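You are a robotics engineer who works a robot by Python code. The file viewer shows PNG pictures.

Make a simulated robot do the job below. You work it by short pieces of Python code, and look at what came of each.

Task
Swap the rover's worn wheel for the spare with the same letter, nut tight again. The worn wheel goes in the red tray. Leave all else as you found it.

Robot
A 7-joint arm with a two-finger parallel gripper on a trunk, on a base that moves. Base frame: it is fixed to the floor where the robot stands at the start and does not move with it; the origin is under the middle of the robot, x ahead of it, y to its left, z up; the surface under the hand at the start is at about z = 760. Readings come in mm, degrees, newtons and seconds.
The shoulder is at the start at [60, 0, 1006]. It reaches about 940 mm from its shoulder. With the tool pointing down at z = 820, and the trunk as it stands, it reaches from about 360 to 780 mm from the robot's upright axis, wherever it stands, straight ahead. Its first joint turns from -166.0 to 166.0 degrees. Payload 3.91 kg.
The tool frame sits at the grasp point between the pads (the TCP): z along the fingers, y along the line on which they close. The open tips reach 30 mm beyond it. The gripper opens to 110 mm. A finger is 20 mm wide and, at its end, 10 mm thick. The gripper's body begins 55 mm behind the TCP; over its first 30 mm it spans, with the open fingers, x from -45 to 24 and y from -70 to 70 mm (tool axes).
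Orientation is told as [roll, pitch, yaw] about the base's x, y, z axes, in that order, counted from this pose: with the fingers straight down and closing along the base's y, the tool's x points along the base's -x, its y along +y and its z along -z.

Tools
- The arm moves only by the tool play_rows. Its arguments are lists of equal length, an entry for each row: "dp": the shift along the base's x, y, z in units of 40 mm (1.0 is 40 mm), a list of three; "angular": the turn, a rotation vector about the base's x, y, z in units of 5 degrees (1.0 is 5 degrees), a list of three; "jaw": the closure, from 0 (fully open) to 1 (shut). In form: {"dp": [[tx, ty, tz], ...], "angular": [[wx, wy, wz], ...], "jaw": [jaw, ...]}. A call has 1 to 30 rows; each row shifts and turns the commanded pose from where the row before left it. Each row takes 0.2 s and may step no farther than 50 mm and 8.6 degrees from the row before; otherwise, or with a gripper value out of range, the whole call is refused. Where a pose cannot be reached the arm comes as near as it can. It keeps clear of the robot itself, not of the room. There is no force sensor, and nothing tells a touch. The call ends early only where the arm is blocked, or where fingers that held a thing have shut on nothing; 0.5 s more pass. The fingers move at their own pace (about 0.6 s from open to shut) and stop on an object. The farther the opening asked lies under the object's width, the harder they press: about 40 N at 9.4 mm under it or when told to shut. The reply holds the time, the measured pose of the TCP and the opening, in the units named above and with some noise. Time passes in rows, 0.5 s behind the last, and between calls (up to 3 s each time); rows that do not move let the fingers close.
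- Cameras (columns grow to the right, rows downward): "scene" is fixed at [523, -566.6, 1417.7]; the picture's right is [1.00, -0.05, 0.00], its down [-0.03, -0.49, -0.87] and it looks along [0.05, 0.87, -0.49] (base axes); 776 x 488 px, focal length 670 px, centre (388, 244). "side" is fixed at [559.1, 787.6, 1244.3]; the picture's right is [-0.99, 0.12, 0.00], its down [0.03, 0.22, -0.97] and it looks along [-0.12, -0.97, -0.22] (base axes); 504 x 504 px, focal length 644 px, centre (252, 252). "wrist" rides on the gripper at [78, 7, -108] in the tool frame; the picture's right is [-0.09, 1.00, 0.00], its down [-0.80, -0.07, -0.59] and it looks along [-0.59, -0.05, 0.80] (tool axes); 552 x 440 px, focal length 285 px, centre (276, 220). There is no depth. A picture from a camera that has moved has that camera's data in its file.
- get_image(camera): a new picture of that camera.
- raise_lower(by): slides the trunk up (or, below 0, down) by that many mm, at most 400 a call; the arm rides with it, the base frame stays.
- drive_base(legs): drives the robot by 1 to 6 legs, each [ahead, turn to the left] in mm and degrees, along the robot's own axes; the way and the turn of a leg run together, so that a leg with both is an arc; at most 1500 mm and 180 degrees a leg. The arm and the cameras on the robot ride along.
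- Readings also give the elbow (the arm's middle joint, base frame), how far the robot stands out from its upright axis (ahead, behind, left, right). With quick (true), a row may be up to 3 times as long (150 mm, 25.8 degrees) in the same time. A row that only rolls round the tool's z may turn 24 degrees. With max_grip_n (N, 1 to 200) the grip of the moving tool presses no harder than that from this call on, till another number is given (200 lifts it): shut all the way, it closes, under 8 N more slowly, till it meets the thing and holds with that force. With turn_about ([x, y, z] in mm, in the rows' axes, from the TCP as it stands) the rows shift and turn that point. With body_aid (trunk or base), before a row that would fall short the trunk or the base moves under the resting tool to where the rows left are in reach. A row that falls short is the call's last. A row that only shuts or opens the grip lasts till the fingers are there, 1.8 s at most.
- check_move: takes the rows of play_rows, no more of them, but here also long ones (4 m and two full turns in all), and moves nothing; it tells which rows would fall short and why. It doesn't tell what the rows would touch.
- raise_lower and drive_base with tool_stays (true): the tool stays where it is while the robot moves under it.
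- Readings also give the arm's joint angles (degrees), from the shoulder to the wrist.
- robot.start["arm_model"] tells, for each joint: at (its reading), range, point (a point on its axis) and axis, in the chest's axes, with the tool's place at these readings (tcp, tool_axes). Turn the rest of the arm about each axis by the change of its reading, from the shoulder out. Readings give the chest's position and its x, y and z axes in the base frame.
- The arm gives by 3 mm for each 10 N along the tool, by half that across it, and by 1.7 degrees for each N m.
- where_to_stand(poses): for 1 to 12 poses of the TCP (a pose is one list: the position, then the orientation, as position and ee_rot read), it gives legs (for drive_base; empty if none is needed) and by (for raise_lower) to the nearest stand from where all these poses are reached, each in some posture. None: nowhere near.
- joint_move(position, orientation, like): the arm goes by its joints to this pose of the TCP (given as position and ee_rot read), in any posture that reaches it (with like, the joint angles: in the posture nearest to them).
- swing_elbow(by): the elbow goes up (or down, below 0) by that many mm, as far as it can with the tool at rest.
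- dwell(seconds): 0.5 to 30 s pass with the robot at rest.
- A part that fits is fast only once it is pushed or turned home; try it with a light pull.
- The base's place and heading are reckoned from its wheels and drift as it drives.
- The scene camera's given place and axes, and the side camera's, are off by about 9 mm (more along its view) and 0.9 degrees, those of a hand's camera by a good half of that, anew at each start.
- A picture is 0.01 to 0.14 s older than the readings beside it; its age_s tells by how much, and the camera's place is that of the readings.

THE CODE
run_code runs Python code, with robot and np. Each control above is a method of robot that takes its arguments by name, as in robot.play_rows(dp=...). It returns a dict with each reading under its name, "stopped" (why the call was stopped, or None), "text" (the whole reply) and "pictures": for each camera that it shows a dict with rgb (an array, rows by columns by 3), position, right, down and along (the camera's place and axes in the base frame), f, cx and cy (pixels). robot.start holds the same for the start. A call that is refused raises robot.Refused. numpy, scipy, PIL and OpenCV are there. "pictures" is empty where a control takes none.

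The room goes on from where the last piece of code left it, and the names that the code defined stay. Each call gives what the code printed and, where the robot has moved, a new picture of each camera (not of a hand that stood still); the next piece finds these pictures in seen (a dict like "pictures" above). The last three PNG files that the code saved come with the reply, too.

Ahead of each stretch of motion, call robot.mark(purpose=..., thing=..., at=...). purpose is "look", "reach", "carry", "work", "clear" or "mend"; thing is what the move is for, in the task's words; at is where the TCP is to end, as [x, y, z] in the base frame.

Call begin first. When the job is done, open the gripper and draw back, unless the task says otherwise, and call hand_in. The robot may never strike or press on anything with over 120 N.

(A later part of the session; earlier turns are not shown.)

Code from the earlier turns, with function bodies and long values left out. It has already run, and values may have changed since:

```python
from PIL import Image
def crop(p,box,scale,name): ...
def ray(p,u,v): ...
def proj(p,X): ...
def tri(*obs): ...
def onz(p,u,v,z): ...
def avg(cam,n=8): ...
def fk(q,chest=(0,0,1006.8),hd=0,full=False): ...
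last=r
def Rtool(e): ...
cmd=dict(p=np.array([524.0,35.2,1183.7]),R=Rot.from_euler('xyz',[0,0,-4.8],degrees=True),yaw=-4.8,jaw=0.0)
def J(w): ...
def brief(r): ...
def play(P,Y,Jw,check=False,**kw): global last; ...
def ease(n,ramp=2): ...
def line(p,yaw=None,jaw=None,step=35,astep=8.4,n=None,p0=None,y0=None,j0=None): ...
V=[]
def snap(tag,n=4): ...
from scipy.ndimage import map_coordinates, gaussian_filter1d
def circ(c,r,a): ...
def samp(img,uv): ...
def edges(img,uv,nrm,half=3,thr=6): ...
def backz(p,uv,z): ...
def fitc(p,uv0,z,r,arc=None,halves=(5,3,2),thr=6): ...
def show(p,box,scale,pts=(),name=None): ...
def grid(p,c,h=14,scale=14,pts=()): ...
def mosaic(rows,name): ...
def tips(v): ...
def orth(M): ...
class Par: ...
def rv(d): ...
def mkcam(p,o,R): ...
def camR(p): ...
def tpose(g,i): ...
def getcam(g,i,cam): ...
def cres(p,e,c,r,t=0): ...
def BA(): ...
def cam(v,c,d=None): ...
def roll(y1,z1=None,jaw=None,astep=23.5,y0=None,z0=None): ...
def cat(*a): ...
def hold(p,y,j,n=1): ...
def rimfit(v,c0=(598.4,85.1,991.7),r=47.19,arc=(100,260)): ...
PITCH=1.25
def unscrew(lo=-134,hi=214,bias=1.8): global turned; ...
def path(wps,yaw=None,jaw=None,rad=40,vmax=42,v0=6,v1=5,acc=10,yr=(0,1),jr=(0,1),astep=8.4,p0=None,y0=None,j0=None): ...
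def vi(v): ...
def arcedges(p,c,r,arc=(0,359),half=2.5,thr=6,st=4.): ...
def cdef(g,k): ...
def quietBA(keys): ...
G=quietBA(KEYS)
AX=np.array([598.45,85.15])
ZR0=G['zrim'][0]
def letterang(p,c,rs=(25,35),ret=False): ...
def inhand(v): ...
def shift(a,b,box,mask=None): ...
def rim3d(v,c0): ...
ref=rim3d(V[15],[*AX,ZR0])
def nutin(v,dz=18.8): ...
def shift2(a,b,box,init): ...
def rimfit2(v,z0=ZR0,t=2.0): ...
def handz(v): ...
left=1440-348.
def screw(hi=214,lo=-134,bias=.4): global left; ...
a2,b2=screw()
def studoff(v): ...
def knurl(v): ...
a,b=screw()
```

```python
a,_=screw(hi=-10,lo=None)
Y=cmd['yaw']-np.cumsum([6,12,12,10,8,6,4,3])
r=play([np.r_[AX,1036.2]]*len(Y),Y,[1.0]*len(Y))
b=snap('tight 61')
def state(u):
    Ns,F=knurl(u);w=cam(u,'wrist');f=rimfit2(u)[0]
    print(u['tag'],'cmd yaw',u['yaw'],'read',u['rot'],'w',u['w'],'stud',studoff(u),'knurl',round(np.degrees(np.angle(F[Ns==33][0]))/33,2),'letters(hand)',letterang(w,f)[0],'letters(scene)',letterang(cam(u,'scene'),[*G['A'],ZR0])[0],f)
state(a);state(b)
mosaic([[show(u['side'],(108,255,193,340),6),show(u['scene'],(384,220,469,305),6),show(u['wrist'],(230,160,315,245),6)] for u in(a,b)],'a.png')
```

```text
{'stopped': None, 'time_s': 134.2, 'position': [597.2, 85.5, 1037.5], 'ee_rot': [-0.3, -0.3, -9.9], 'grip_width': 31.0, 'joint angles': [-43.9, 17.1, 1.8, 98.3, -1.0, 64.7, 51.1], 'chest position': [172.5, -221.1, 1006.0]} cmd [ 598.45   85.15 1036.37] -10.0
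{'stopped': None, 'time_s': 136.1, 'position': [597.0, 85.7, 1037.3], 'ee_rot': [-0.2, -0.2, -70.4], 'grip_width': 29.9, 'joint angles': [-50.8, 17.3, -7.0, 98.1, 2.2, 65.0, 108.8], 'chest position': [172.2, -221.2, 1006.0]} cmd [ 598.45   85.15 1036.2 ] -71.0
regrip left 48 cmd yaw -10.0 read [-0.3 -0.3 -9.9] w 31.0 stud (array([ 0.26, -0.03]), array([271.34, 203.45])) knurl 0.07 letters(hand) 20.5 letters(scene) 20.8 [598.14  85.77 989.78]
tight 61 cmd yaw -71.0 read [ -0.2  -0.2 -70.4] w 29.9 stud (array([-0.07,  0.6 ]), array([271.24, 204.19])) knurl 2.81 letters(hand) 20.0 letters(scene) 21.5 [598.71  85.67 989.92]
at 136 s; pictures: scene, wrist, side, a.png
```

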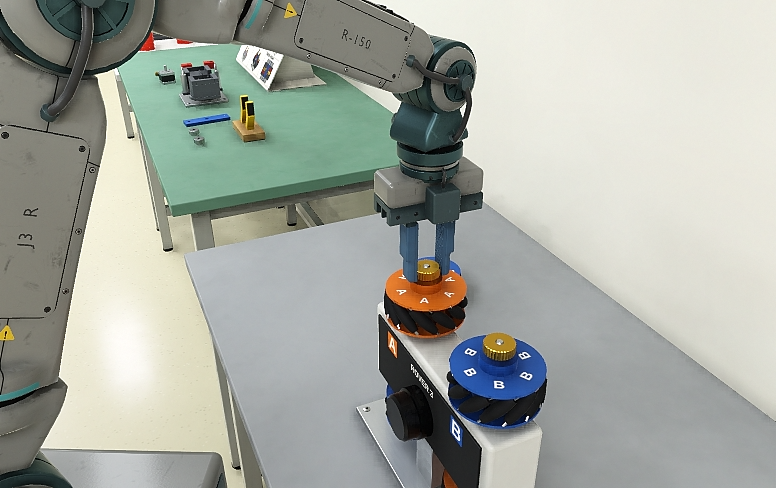

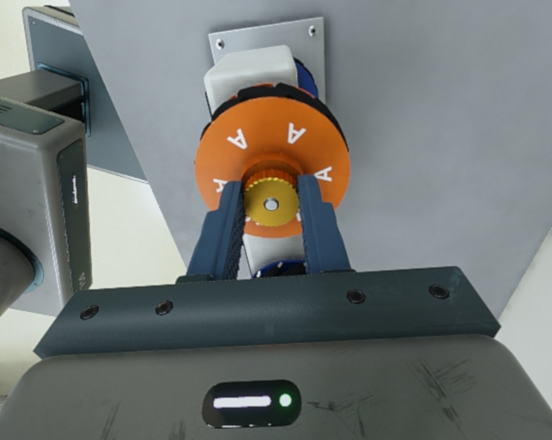

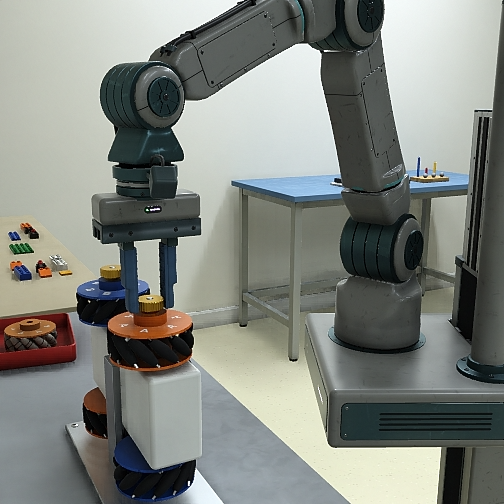

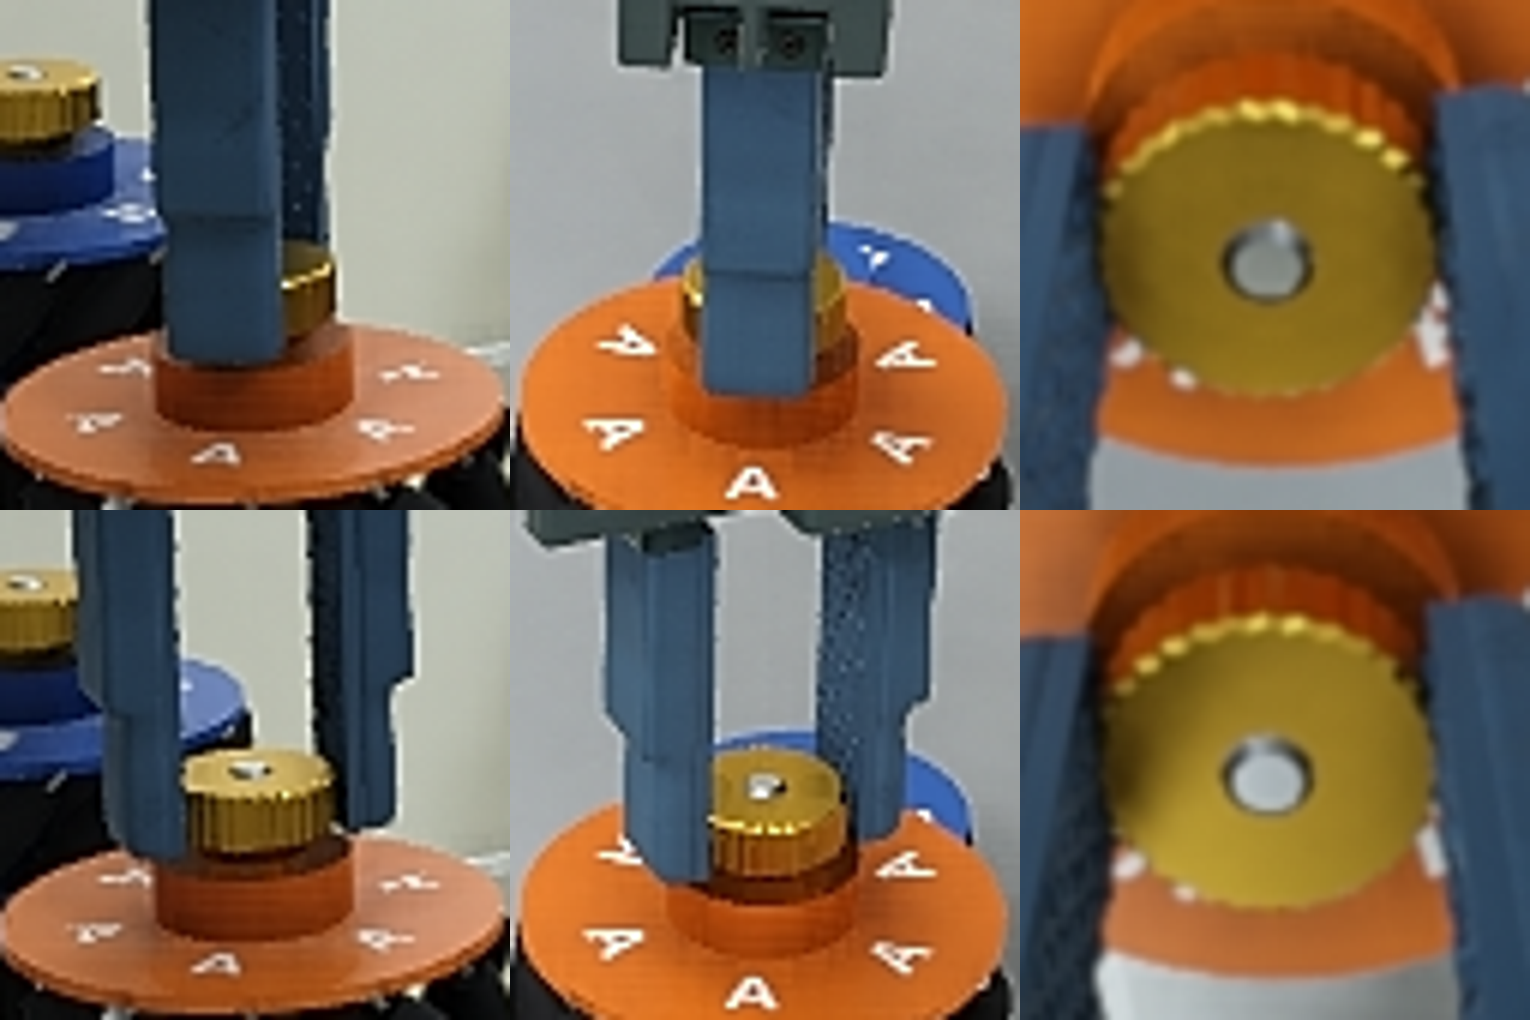

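```python
robot.mark(purpose="work",thing="nut",at=[*AX,1036.2])
Y=cmd['yaw']-np.cumsum([4,5,4.5,3])
r=play([np.r_[AX,1036.2]]*len(Y),Y,[1.0]*len(Y))
c=snap('tight 77')
state(b);state(c)
mosaic([[show(u['side'],(130,285,172,327),12),show(u['scene'],(405,250,447,292),12),show(u['wrist'],(236,165,308,237),7)] for u in(b,c)],'a.png')
```

```text
{'stopped': None, 'time_s': 137.2, 'position': [599.2, 85.3, 1037.1], 'ee_rot': [0.1, -0.2, -86.5], 'grip_width': 30.4, 'joint angles': [-52.9, 17.2, -9.4, 98.3, 2.8, 64.7, 124.4], 'chest position': [172.5, -220.9, 1006.0]} cmd [ 598.45   85.15 1036.2 ] -87.5
tight 61 cmd yaw -71.0 read [ -0.2  -0.2 -70.4] w 29.9 stud (array([-0.07,  0.6 ]), array([271.24, 204.19])) knurl 2.81 letters(hand) 20.0 letters(scene) 21.5 [598.71  85.67 989.92]
tight 77 cmd yaw -87.5 read [  0.1  -0.2 -86.5] w 30.4 stud (array([-0.05,  0.83]), array([271.49, 205.64])) knurl 2.6 letters(hand) 19.0 letters(scene) 21.6 [598.67  84.86 990.06]
at 137 s; pictures: scene, wrist, side, a.png
```

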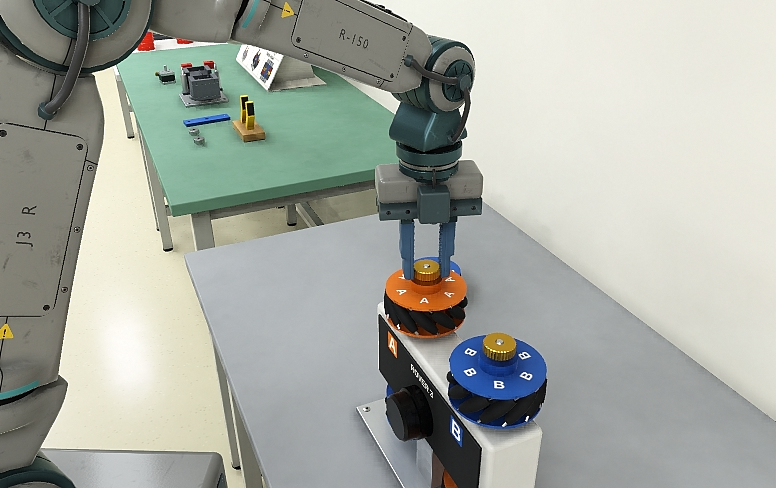

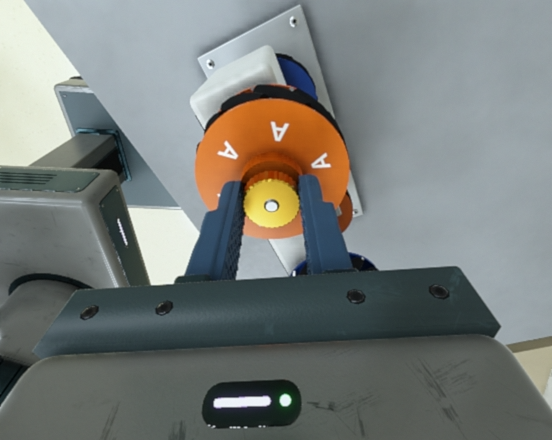

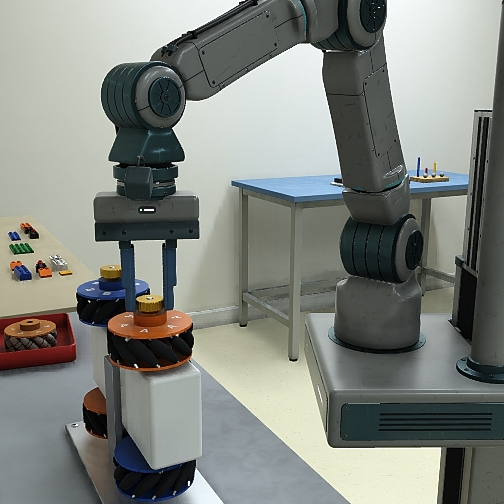

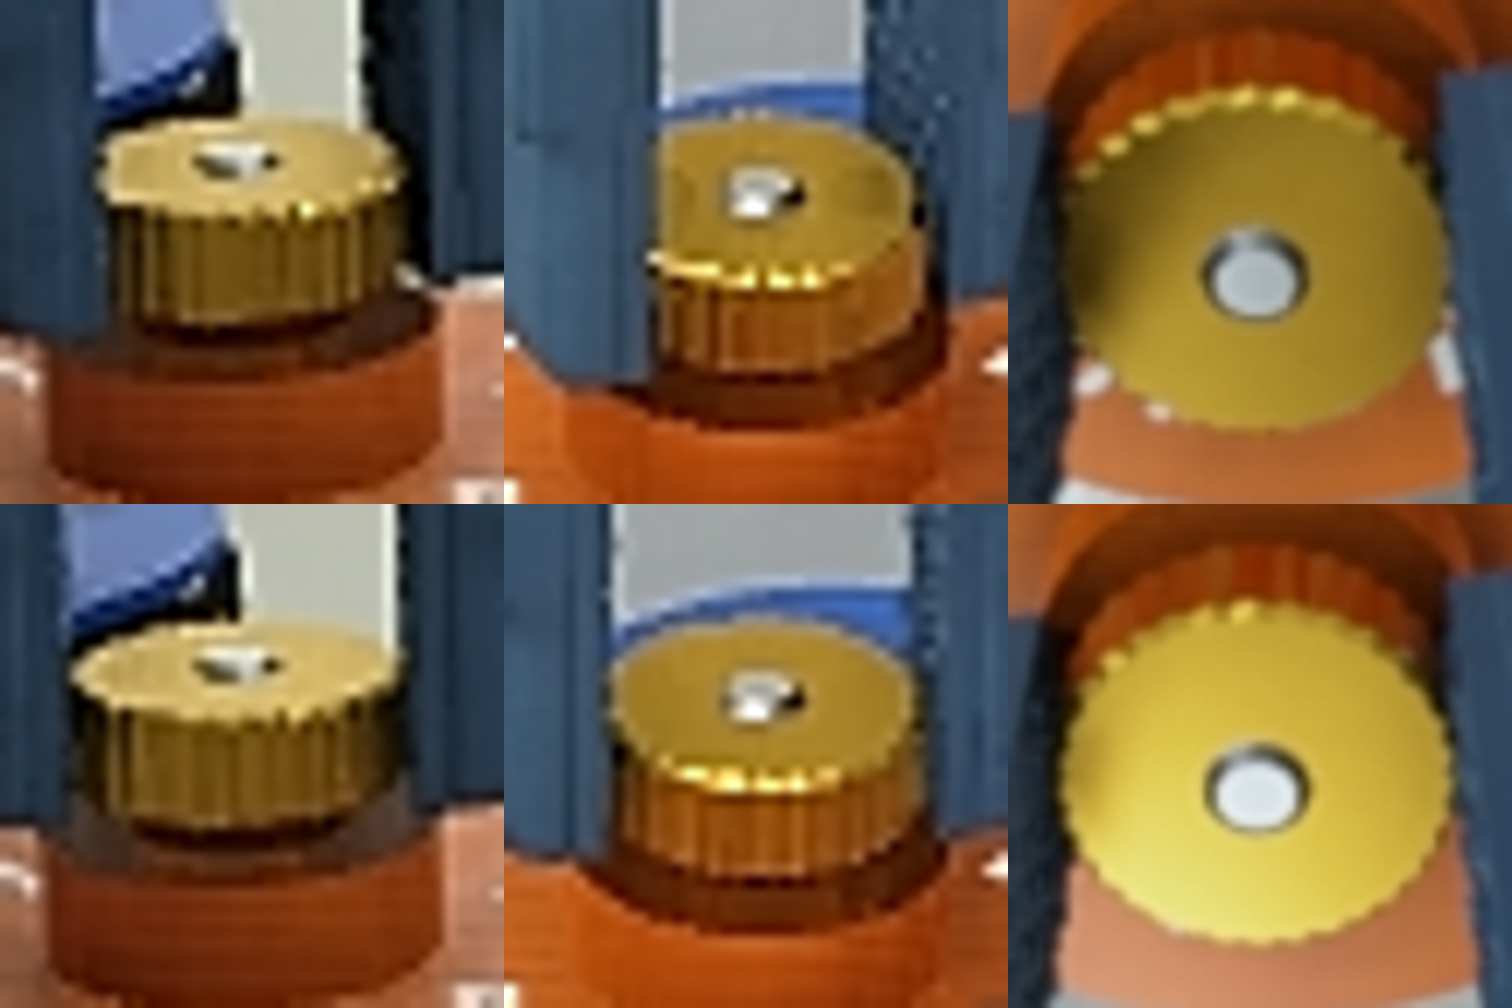

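```python
Y=cmd['yaw']-np.cumsum([4,5,4.5,3])
r=play([np.r_[AX,1036.2]]*len(Y),Y,[1.0]*len(Y))
d=snap('tight 94')
state(d)
def kphase(u,cn,N=32):
    p=cam(u,cn);cc=np.r_[G['A'],0];dd=p['position']-cc;a0=np.arctan2(dd[1],dd[0]);a=np.radians(np.arange(-40,40,.25))
    s=np.mean([samp(p['rgb'],proj(p,circ(cc+[0,0,z],15.7,a0+a))).sum(1) for z in np.arange(1009,1015,.5)],0);s=(s-gaussian_filter1d(s,30))*np.hanning(len(s))
    F=(s*np.exp(1j*N*a)).sum();return round(np.degrees(np.angle(F))/N,2),round(abs(F))
for u in(b,c,d):print(u['tag'],kphase(u,'side'),kphase(u,'scene'))
mosaic([[show(u['side'],(130,285,172,327),12),show(u['scene'],(405,250,447,292),12),show(u['wrist'],(236,165,308,237),7)] for u in(c,d)],'a.png')
```

```text
{'stopped': None, 'time_s': 138.3, 'position': [597.8, 85.9, 1036.7], 'ee_rot': [-0.1, 0.1, -103.7], 'grip_width': 30.5, 'joint angles': [-54.8, 17.2, -11.9, 98.5, 4.0, 64.6, 140.5], 'chest position': [172.5, -220.8, 1006.0]} cmd [ 598.45   85.15 1036.2 ] -104.0
tight 94 cmd yaw -104.0 read [-1.000e-01  1.000e-01 -1.037e+02] w 30.5 stud (array([0.12, 1.01]), array([271.27, 204.21])) knurl -1.56 letters(hand) 20.4 letters(scene) 21.1 [598.83  85.73 990.53]
tight 61 (np.float64(2.71), 168) (np.float64(1.31), 1635)
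tight 77 (np.float64(3.88), 1152) (np.float64(2.38), 581)
tight 94 (np.float64(4.55), 1473) (np.float64(-1.75), 1254)
at 138 s; pictures: scene, wrist, side, a.png
```

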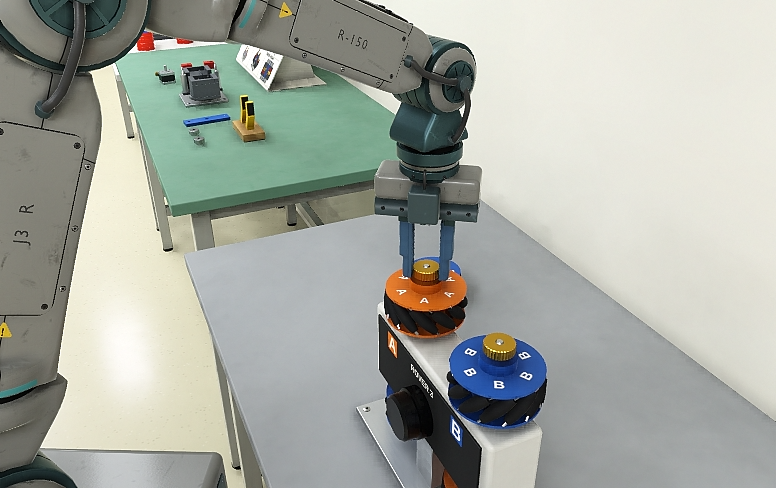

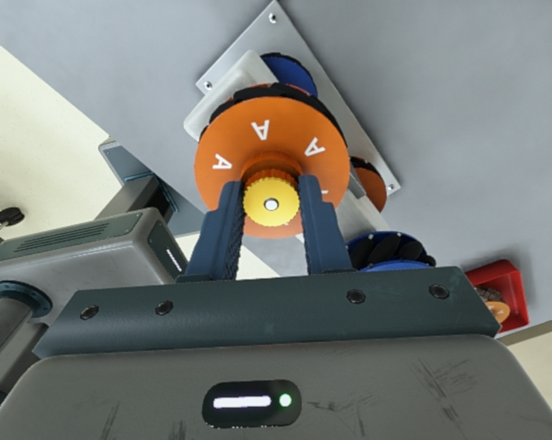

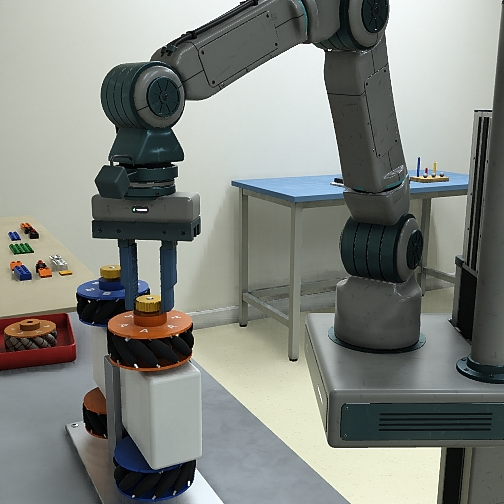

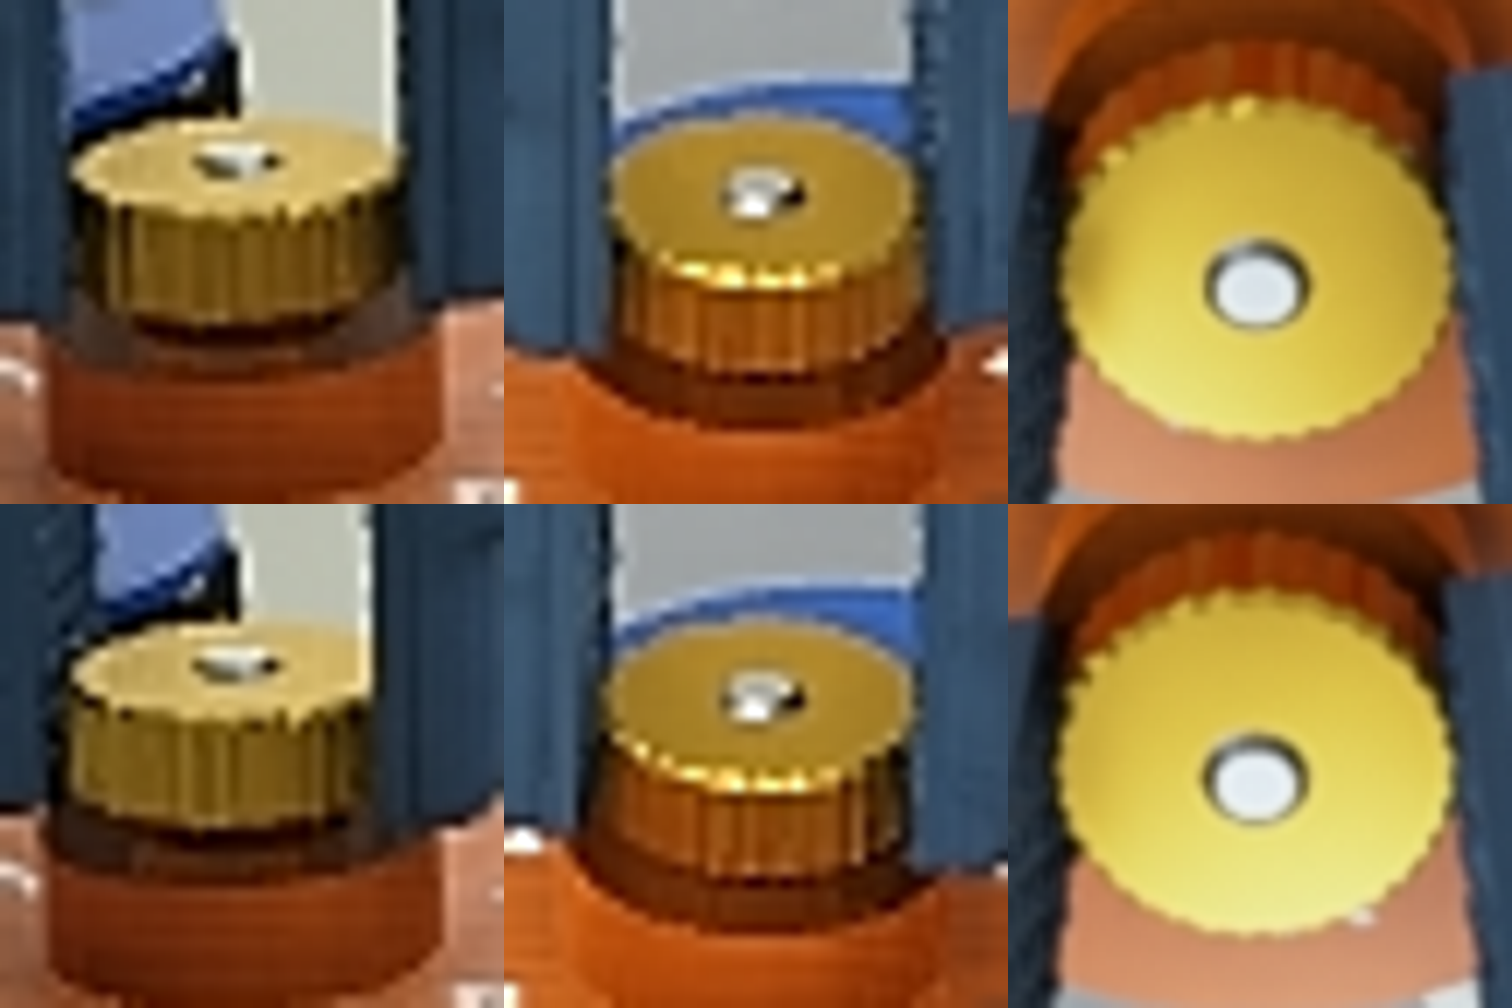

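```python
def teeth(u,Ns=np.arange(26,42)):
    w=cam(u,'wrist');h=studoff(u)[1];cc=backz(w,h,u['cmd'][2]-18.5)[0]
    dd=cc-w['position'];a0=np.arctan2(dd[1],dd[0]);a=np.radians(np.arange(-58,58,.25))
    im=np.array([samp(w['rgb'],proj(w,circ(cc,r,a0+a))) for r in np.arange(14.6,16.9,.15)])
    s=((im[...,1]-im[...,2])/(im[...,0]+1)).mean(0);s=(s-gaussian_filter1d(s,30))*np.hanning(len(s))
    F=np.array([(s*np.exp(1j*N*a)).sum() for N in Ns]);return Ns,F,np.degrees(a0)
for u in V[4:9]+V[-6:]:
    Ns,F,a0=teeth(u);k=abs(F).argmax();o=[]
    for N in(32,33,34,36):
        ph=np.degrees(np.angle(F[Ns==N][0]))/N;lag=(u['rot'][2]-u['yaw']+180)%360-180;o.append((N,round(float(ph),1),round(float((ph+a0+lag)%(360/N)),1)))
    print(u['tag'],Ns[k],round(abs(F[k]),1),o)
for cn,box in(('side',(141,293,158,304)),('scene',(418,260,435,271))):print(cn,[shift2(V[0][cn],u[cn],box,(0,0)) for u in(b,c,d)])
mosaic([[show(u['side'],(132,290,168,320),14) for u in(V[0],c,d)],[show(u['scene'],(408,256,444,286),14) for u in(V[0],c,d)]],'a.png')
```

```text
nut gripped 28 0.6 [(32, -1.9, 7.3), (33, -2.8, 2.0), (34, -3.2, 8.0), (36, -3.8, 9.2)]
120 deg 32 1.3 [(32, -1.7, 3.7), (33, -2.0, 2.6), (34, -2.5, 1.5), (36, -3.5, 9.3)]
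334 deg 35 0.4 [(32, -3.4, 2.7), (33, -3.5, 8.3), (34, -3.4, 3.3), (36, -2.9, 4.4)]
regrip 334 29 0.4 [(32, -1.5, 3.6), (33, -2.0, 9.6), (34, -2.4, 4.7), (36, -1.5, 7.4)]
682 deg 29 0.2 [(32, 0.5, 4.9), (33, 3.3, 2.9), (34, 4.2, 9.9), (36, -2.8, 4.1)]
regrip left 396 31 0.3 [(32, -1.2, 3.4), (33, -1.2, 9.5), (34, -1.5, 4.5), (36, -4.2, 2.9)]
left 48 30 0.4 [(32, -3.9, 1.2), (33, -5.1, 6.5), (34, 4.2, 0.6), (36, 3.0, 1.8)]
regrip left 48 26 1.7 [(32, -2.7, 2.8), (33, -3.2, 1.7), (34, -3.4, 0.8), (36, -3.8, 9.3)]
tight 61 30 0.9 [(32, 1.6, 2.8), (33, 1.2, 0.1), (34, -0.3, 7.0), (36, -4.0, 8.5)]
tight 77 30 0.5 [(32, 4.3, 0.9), (33, 3.4, 8.1), (34, 2.2, 4.0), (36, 1.0, 7.6)]
tight 94 32 0.3 [(32, -4.7, 8.3), (33, -3.9, 5.3), (34, -3.1, 2.6), (36, -1.8, 7.5)]
side [(array([ 0.23200989, -0.18817139]), 0.982), (array([ 0.05541992, -0.05847168]), 0.995), (array([-0.1111145 , -0.03787231]), 0.994)]
scene [(array([ 0.50250244, -0.01635742]), 0.957), (array([0.09014893, 0.0295105 ]), 0.997), (array([0.12307739, 0.05548096]), 0.997)]
at 138 s; pictures: a.png
```

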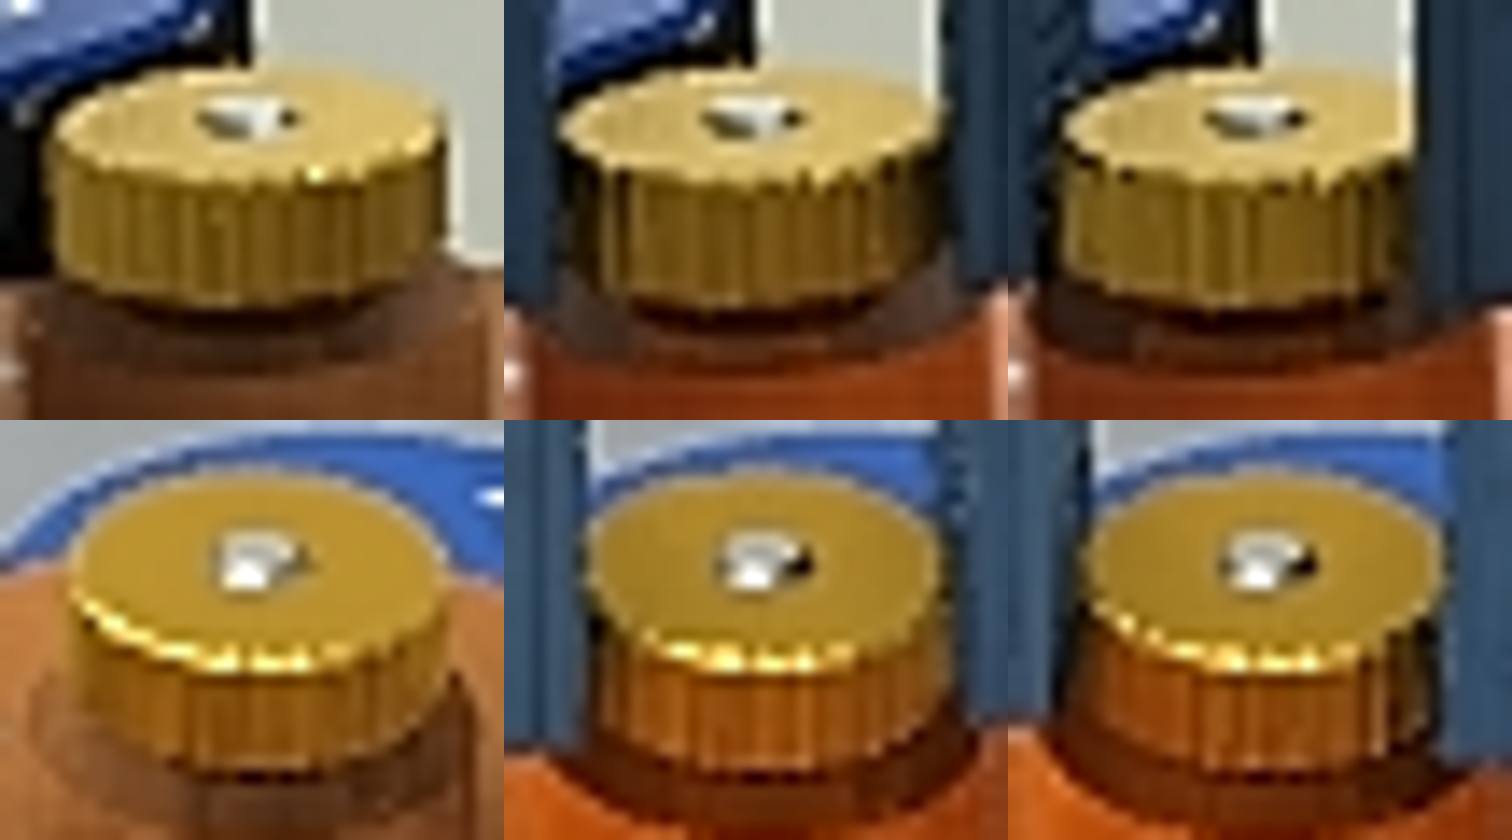

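```python
rows=[];L4=V[-4:]
import matplotlib;matplotlib.use('Agg')
def polar(u,a):
    lag=(u['rot'][2]-u['yaw']+180)%360-180
    w=cam(u,'wrist',[0,0,0,0,0,lag]);z=u['cmd'][2]-18.5;cc,rr,e,q=fitc(w,studoff(u)[1],z,4.1,halves=(2,))
    return np.array([samp(w['rgb'],proj(w,circ(cc,r,a))) for r in np.arange(13.5,18,.05)]),w,cc
aa=np.radians(np.arange(-170,170,.25))
for u in L4:
    im,w,cc=polar(u,aa);g=im.mean(-1);g=g-gaussian_filter1d(g,30,axis=1);rows+=[np.clip(im,0,255).astype(np.uint8),np.repeat(np.clip(128+g*6,0,255).astype(np.uint8)[...,None],3,-1)]
Image.fromarray(np.vstack(rows)).save('a.png')
for u in V[4:7]+V[-6:]:
    a_=np.radians(u['yaw']+np.arange(-55,55,.25));im,w,cc=polar(u,a_);g=im@[.3,.59,.11]
    inn=gaussian_filter1d(g[:10].mean(0),20);out=gaussian_filter1d(g[-10:].mean(0),20)
    s=g[25:65].mean(0);s=(s-gaussian_filter1d(s,30))*np.hanning(len(s))
    Ns=np.arange(26,40);F=np.array([(s*np.exp(1j*N*a_)).sum() for N in Ns]);k=abs(F).argmax()
    print(u['tag'],Ns[k],round(abs(F[k])),round((inn-out).mean()),[(N,round(float(np.degrees(np.angle(F[Ns==N][0]))/N%(360/N)),1)) for N in(30,32,33,34,36)])
```

```text
Traceback (most recent call last):
  File "code46", line 2, in <module>
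    import matplotlib;matplotlib.use('Agg')
    ^^^^^^^^^^^^^^^^^
ModuleNotFoundError: No module named 'matplotlib'
at 138 s; pictures: none, as the robot has not moved
```

```python
rows=[];L4=V[-4:]
def polar(u,a):
    lag=(u['rot'][2]-u['yaw']+180)%360-180
    w=cam(u,'wrist',[0,0,0,0,0,lag]);z=u['cmd'][2]-18.5;cc=backz(w,studoff(u)[1],z)[0]
    return np.array([samp(w['rgb'],proj(w,circ(cc,r,a))) for r in np.arange(13.5,18,.05)]),w,cc
aa=np.radians(np.arange(-170,170,.25))
for u in L4:
    im,w,cc=polar(u,aa);g=im.mean(-1);g=g-gaussian_filter1d(g,30,axis=1);rows+=[np.clip(im,0,255).astype(np.uint8),np.repeat(np.clip(128+g*6,0,255).astype(np.uint8)[...,None],3,-1)]
Image.fromarray(np.vstack(rows)).save('a.png')
for u in V[4:7]+V[-6:]:
    a_=np.radians(u['yaw']+180+np.arange(-55,55,.25));im,w,cc=polar(u,a_);g=im[...,1]
    s=g[40:70].mean(0);s=(s-gaussian_filter1d(s,30))*np.hanning(len(s))
    Ns=np.arange(26,40);F=np.array([(s*np.exp(1j*N*a_)).sum() for N in Ns]);k=abs(F).argmax()
    print(u['tag'],Ns[k],round(abs(F[k])),[(N,round(float(np.degrees(np.angle(F[Ns==N][0]))/N%(360/N)),1)) for N in(30,31,32,33,34,36)])
```

```text
nut gripped 32 1107 [(30, 7.4), (31, 8.9), (32, 10.2), (33, 0.6), (34, 2.1), (36, 5.2)]
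120 deg 28 1277 [(30, 5.5), (31, 11.2), (32, 5.2), (33, 10.3), (34, 4.3), (36, 2.8)]
334 deg 33 964 [(30, 5.1), (31, 5.8), (32, 6.4), (33, 7.0), (34, 7.5), (36, 8.5)]
regrip left 396 33 885 [(30, 1.4), (31, 2.3), (32, 3.3), (33, 4.2), (34, 5.1), (36, 6.8)]
left 48 34 903 [(30, 1.1), (31, 2.2), (32, 3.5), (33, 4.7), (34, 5.9), (36, 8.1)]
regrip left 48 33 1204 [(30, 2.8), (31, 8.5), (32, 2.5), (33, 7.6), (34, 1.7), (36, 0.4)]
tight 61 35 1413 [(30, 11.1), (31, 1.5), (32, 4.0), (33, 6.9), (34, 9.7), (36, 5.3)]
tight 77 34 1188 [(30, 6.9), (31, 9.3), (32, 0.3), (33, 2.9), (34, 5.4), (36, 0.6)]
tight 94 33 1143 [(30, 7.2), (31, 9.2), (32, 11.1), (33, 2.0), (34, 4.2), (36, 8.6)]
at 138 s; pictures: a.png
```

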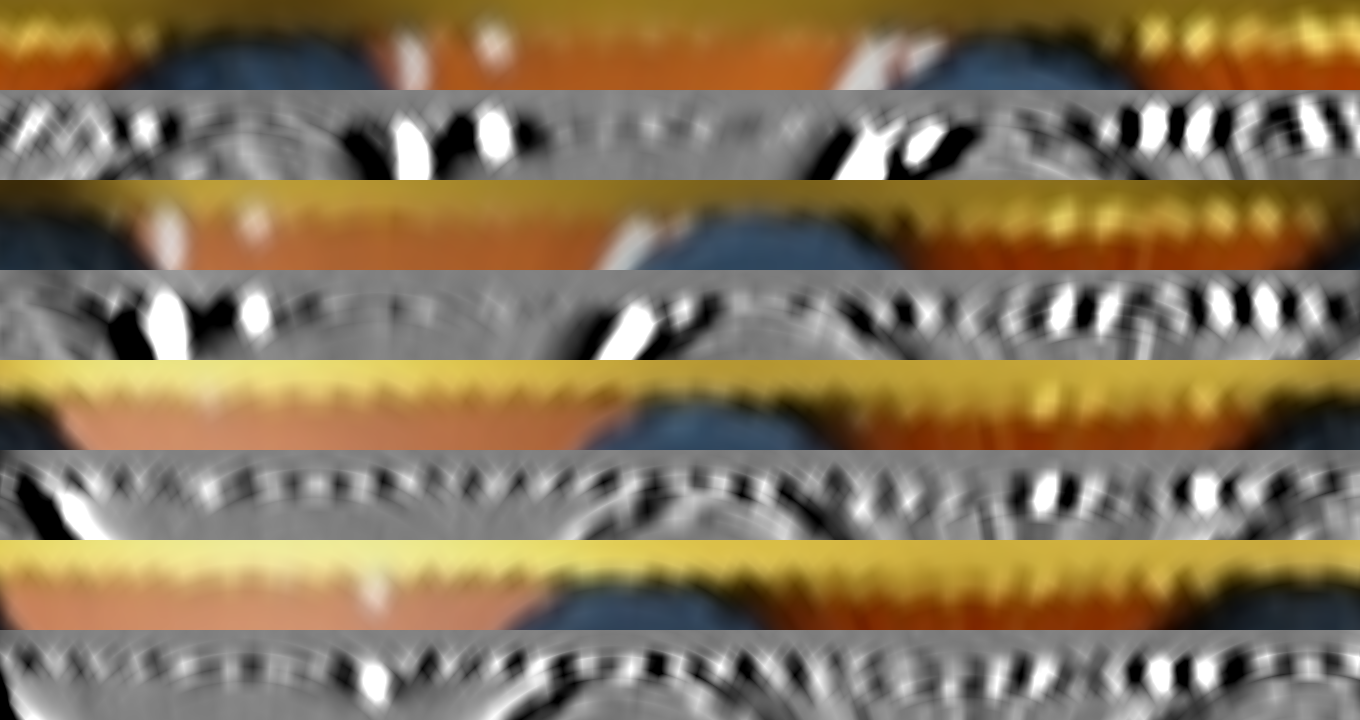

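```python
robot.mark(purpose="clear",thing="nut",at=[545,45,1160])
m=cat(hold(cmd['p'],cmd['yaw'],J(50)),path([[*AX,1105],[545,45,1160]],jaw=0.0,j0=J(50),jr=(.15,.8),rad=40))
r=play(*m)
v=snap('end')
print(ref,rim3d(v,[*AX,ZR0]))
for cn,box in(('side',(141,293,158,304)),('scene',(418,260,435,271)),('scene',(450,335,545,420))):print(cn,shift2(V[0][cn],v[cn],box,(0,0)))
mosaic([[show(u['side'],(0,250,230,420),3.3) for u in(V[0],v)],[show(u['scene'],(320,245,550,415),3.3) for u in(V[0],v)]],'a.png')
mosaic([[show(u['side'],(125,288,175,330),14) for u in(V[0],v)]],'b.png')
```

```text
{'stopped': None, 'time_s': 141.0, 'position': [544.7, 46.5, 1161.3], 'ee_rot': [0.1, 0.1, -103.8], 'grip_width': 110.0, 'joint angles': [-56.3, 3.6, -11.2, 95.3, 0.7, 81.0, 144.0], 'chest position': [172.5, -221.0, 1006.0]} cmd [ 545.   45. 1160.] -104.0
[598.53  85.81 991.04] [598.79  85.68 990.9 ]
side (array([-0.01538086,  0.02764893]), 0.998)
scene (array([ 0.02441406, -0.01062012]), 1.0)
scene (array([ 0.02484131, -0.01568604]), 1.0)
at 141 s; pictures: scene, wrist, side, a.png, b.png
```

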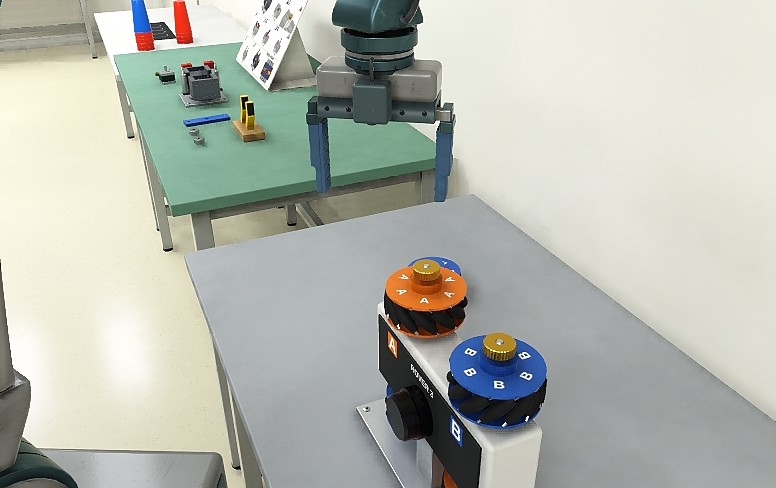

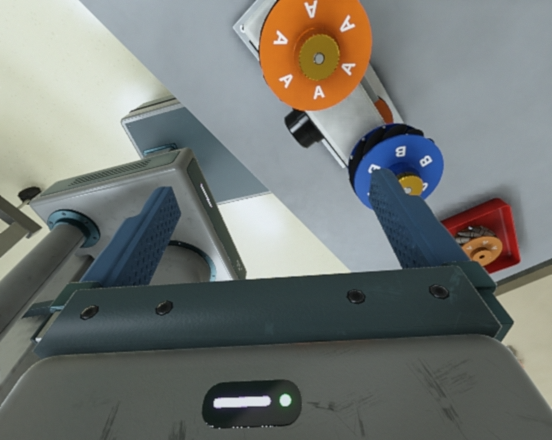

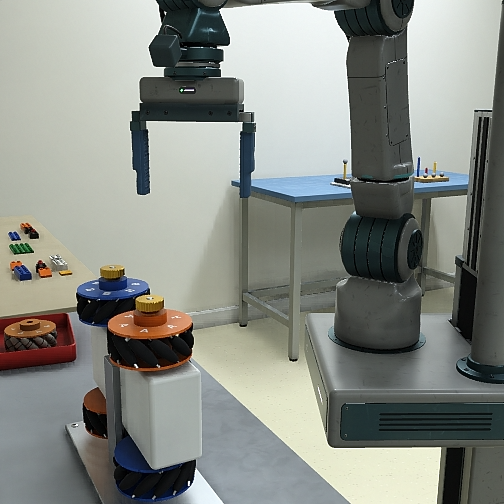

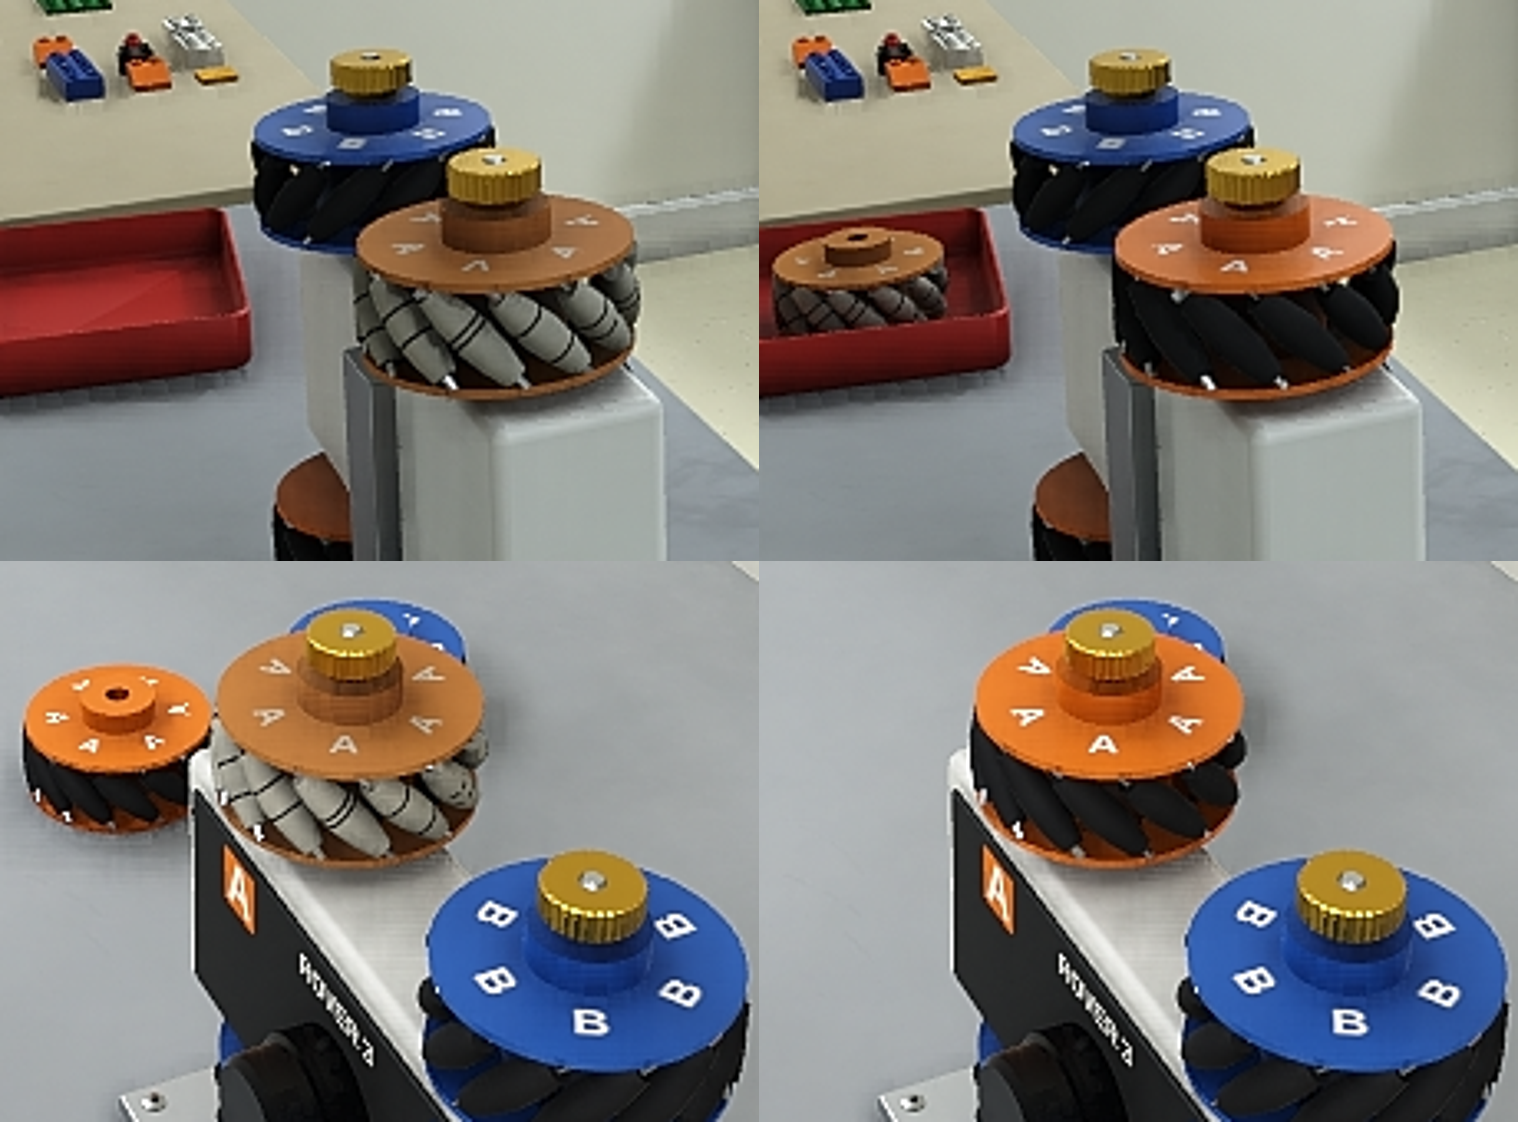

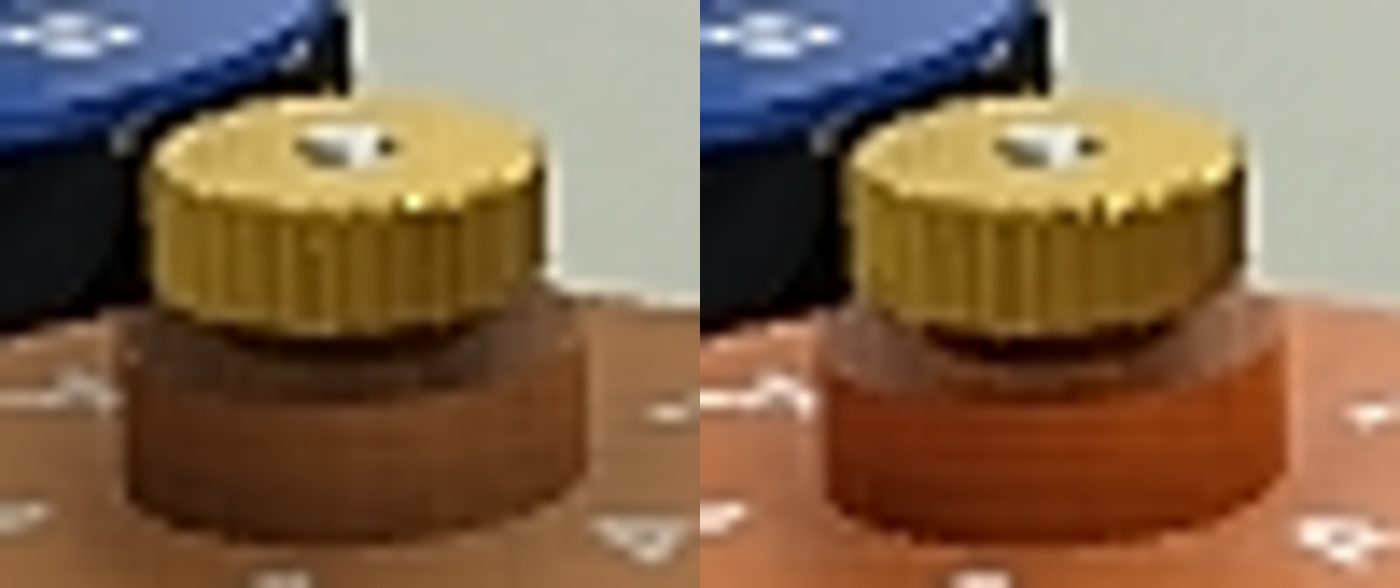

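Request:
hand_in()

```text
Handed in.
```

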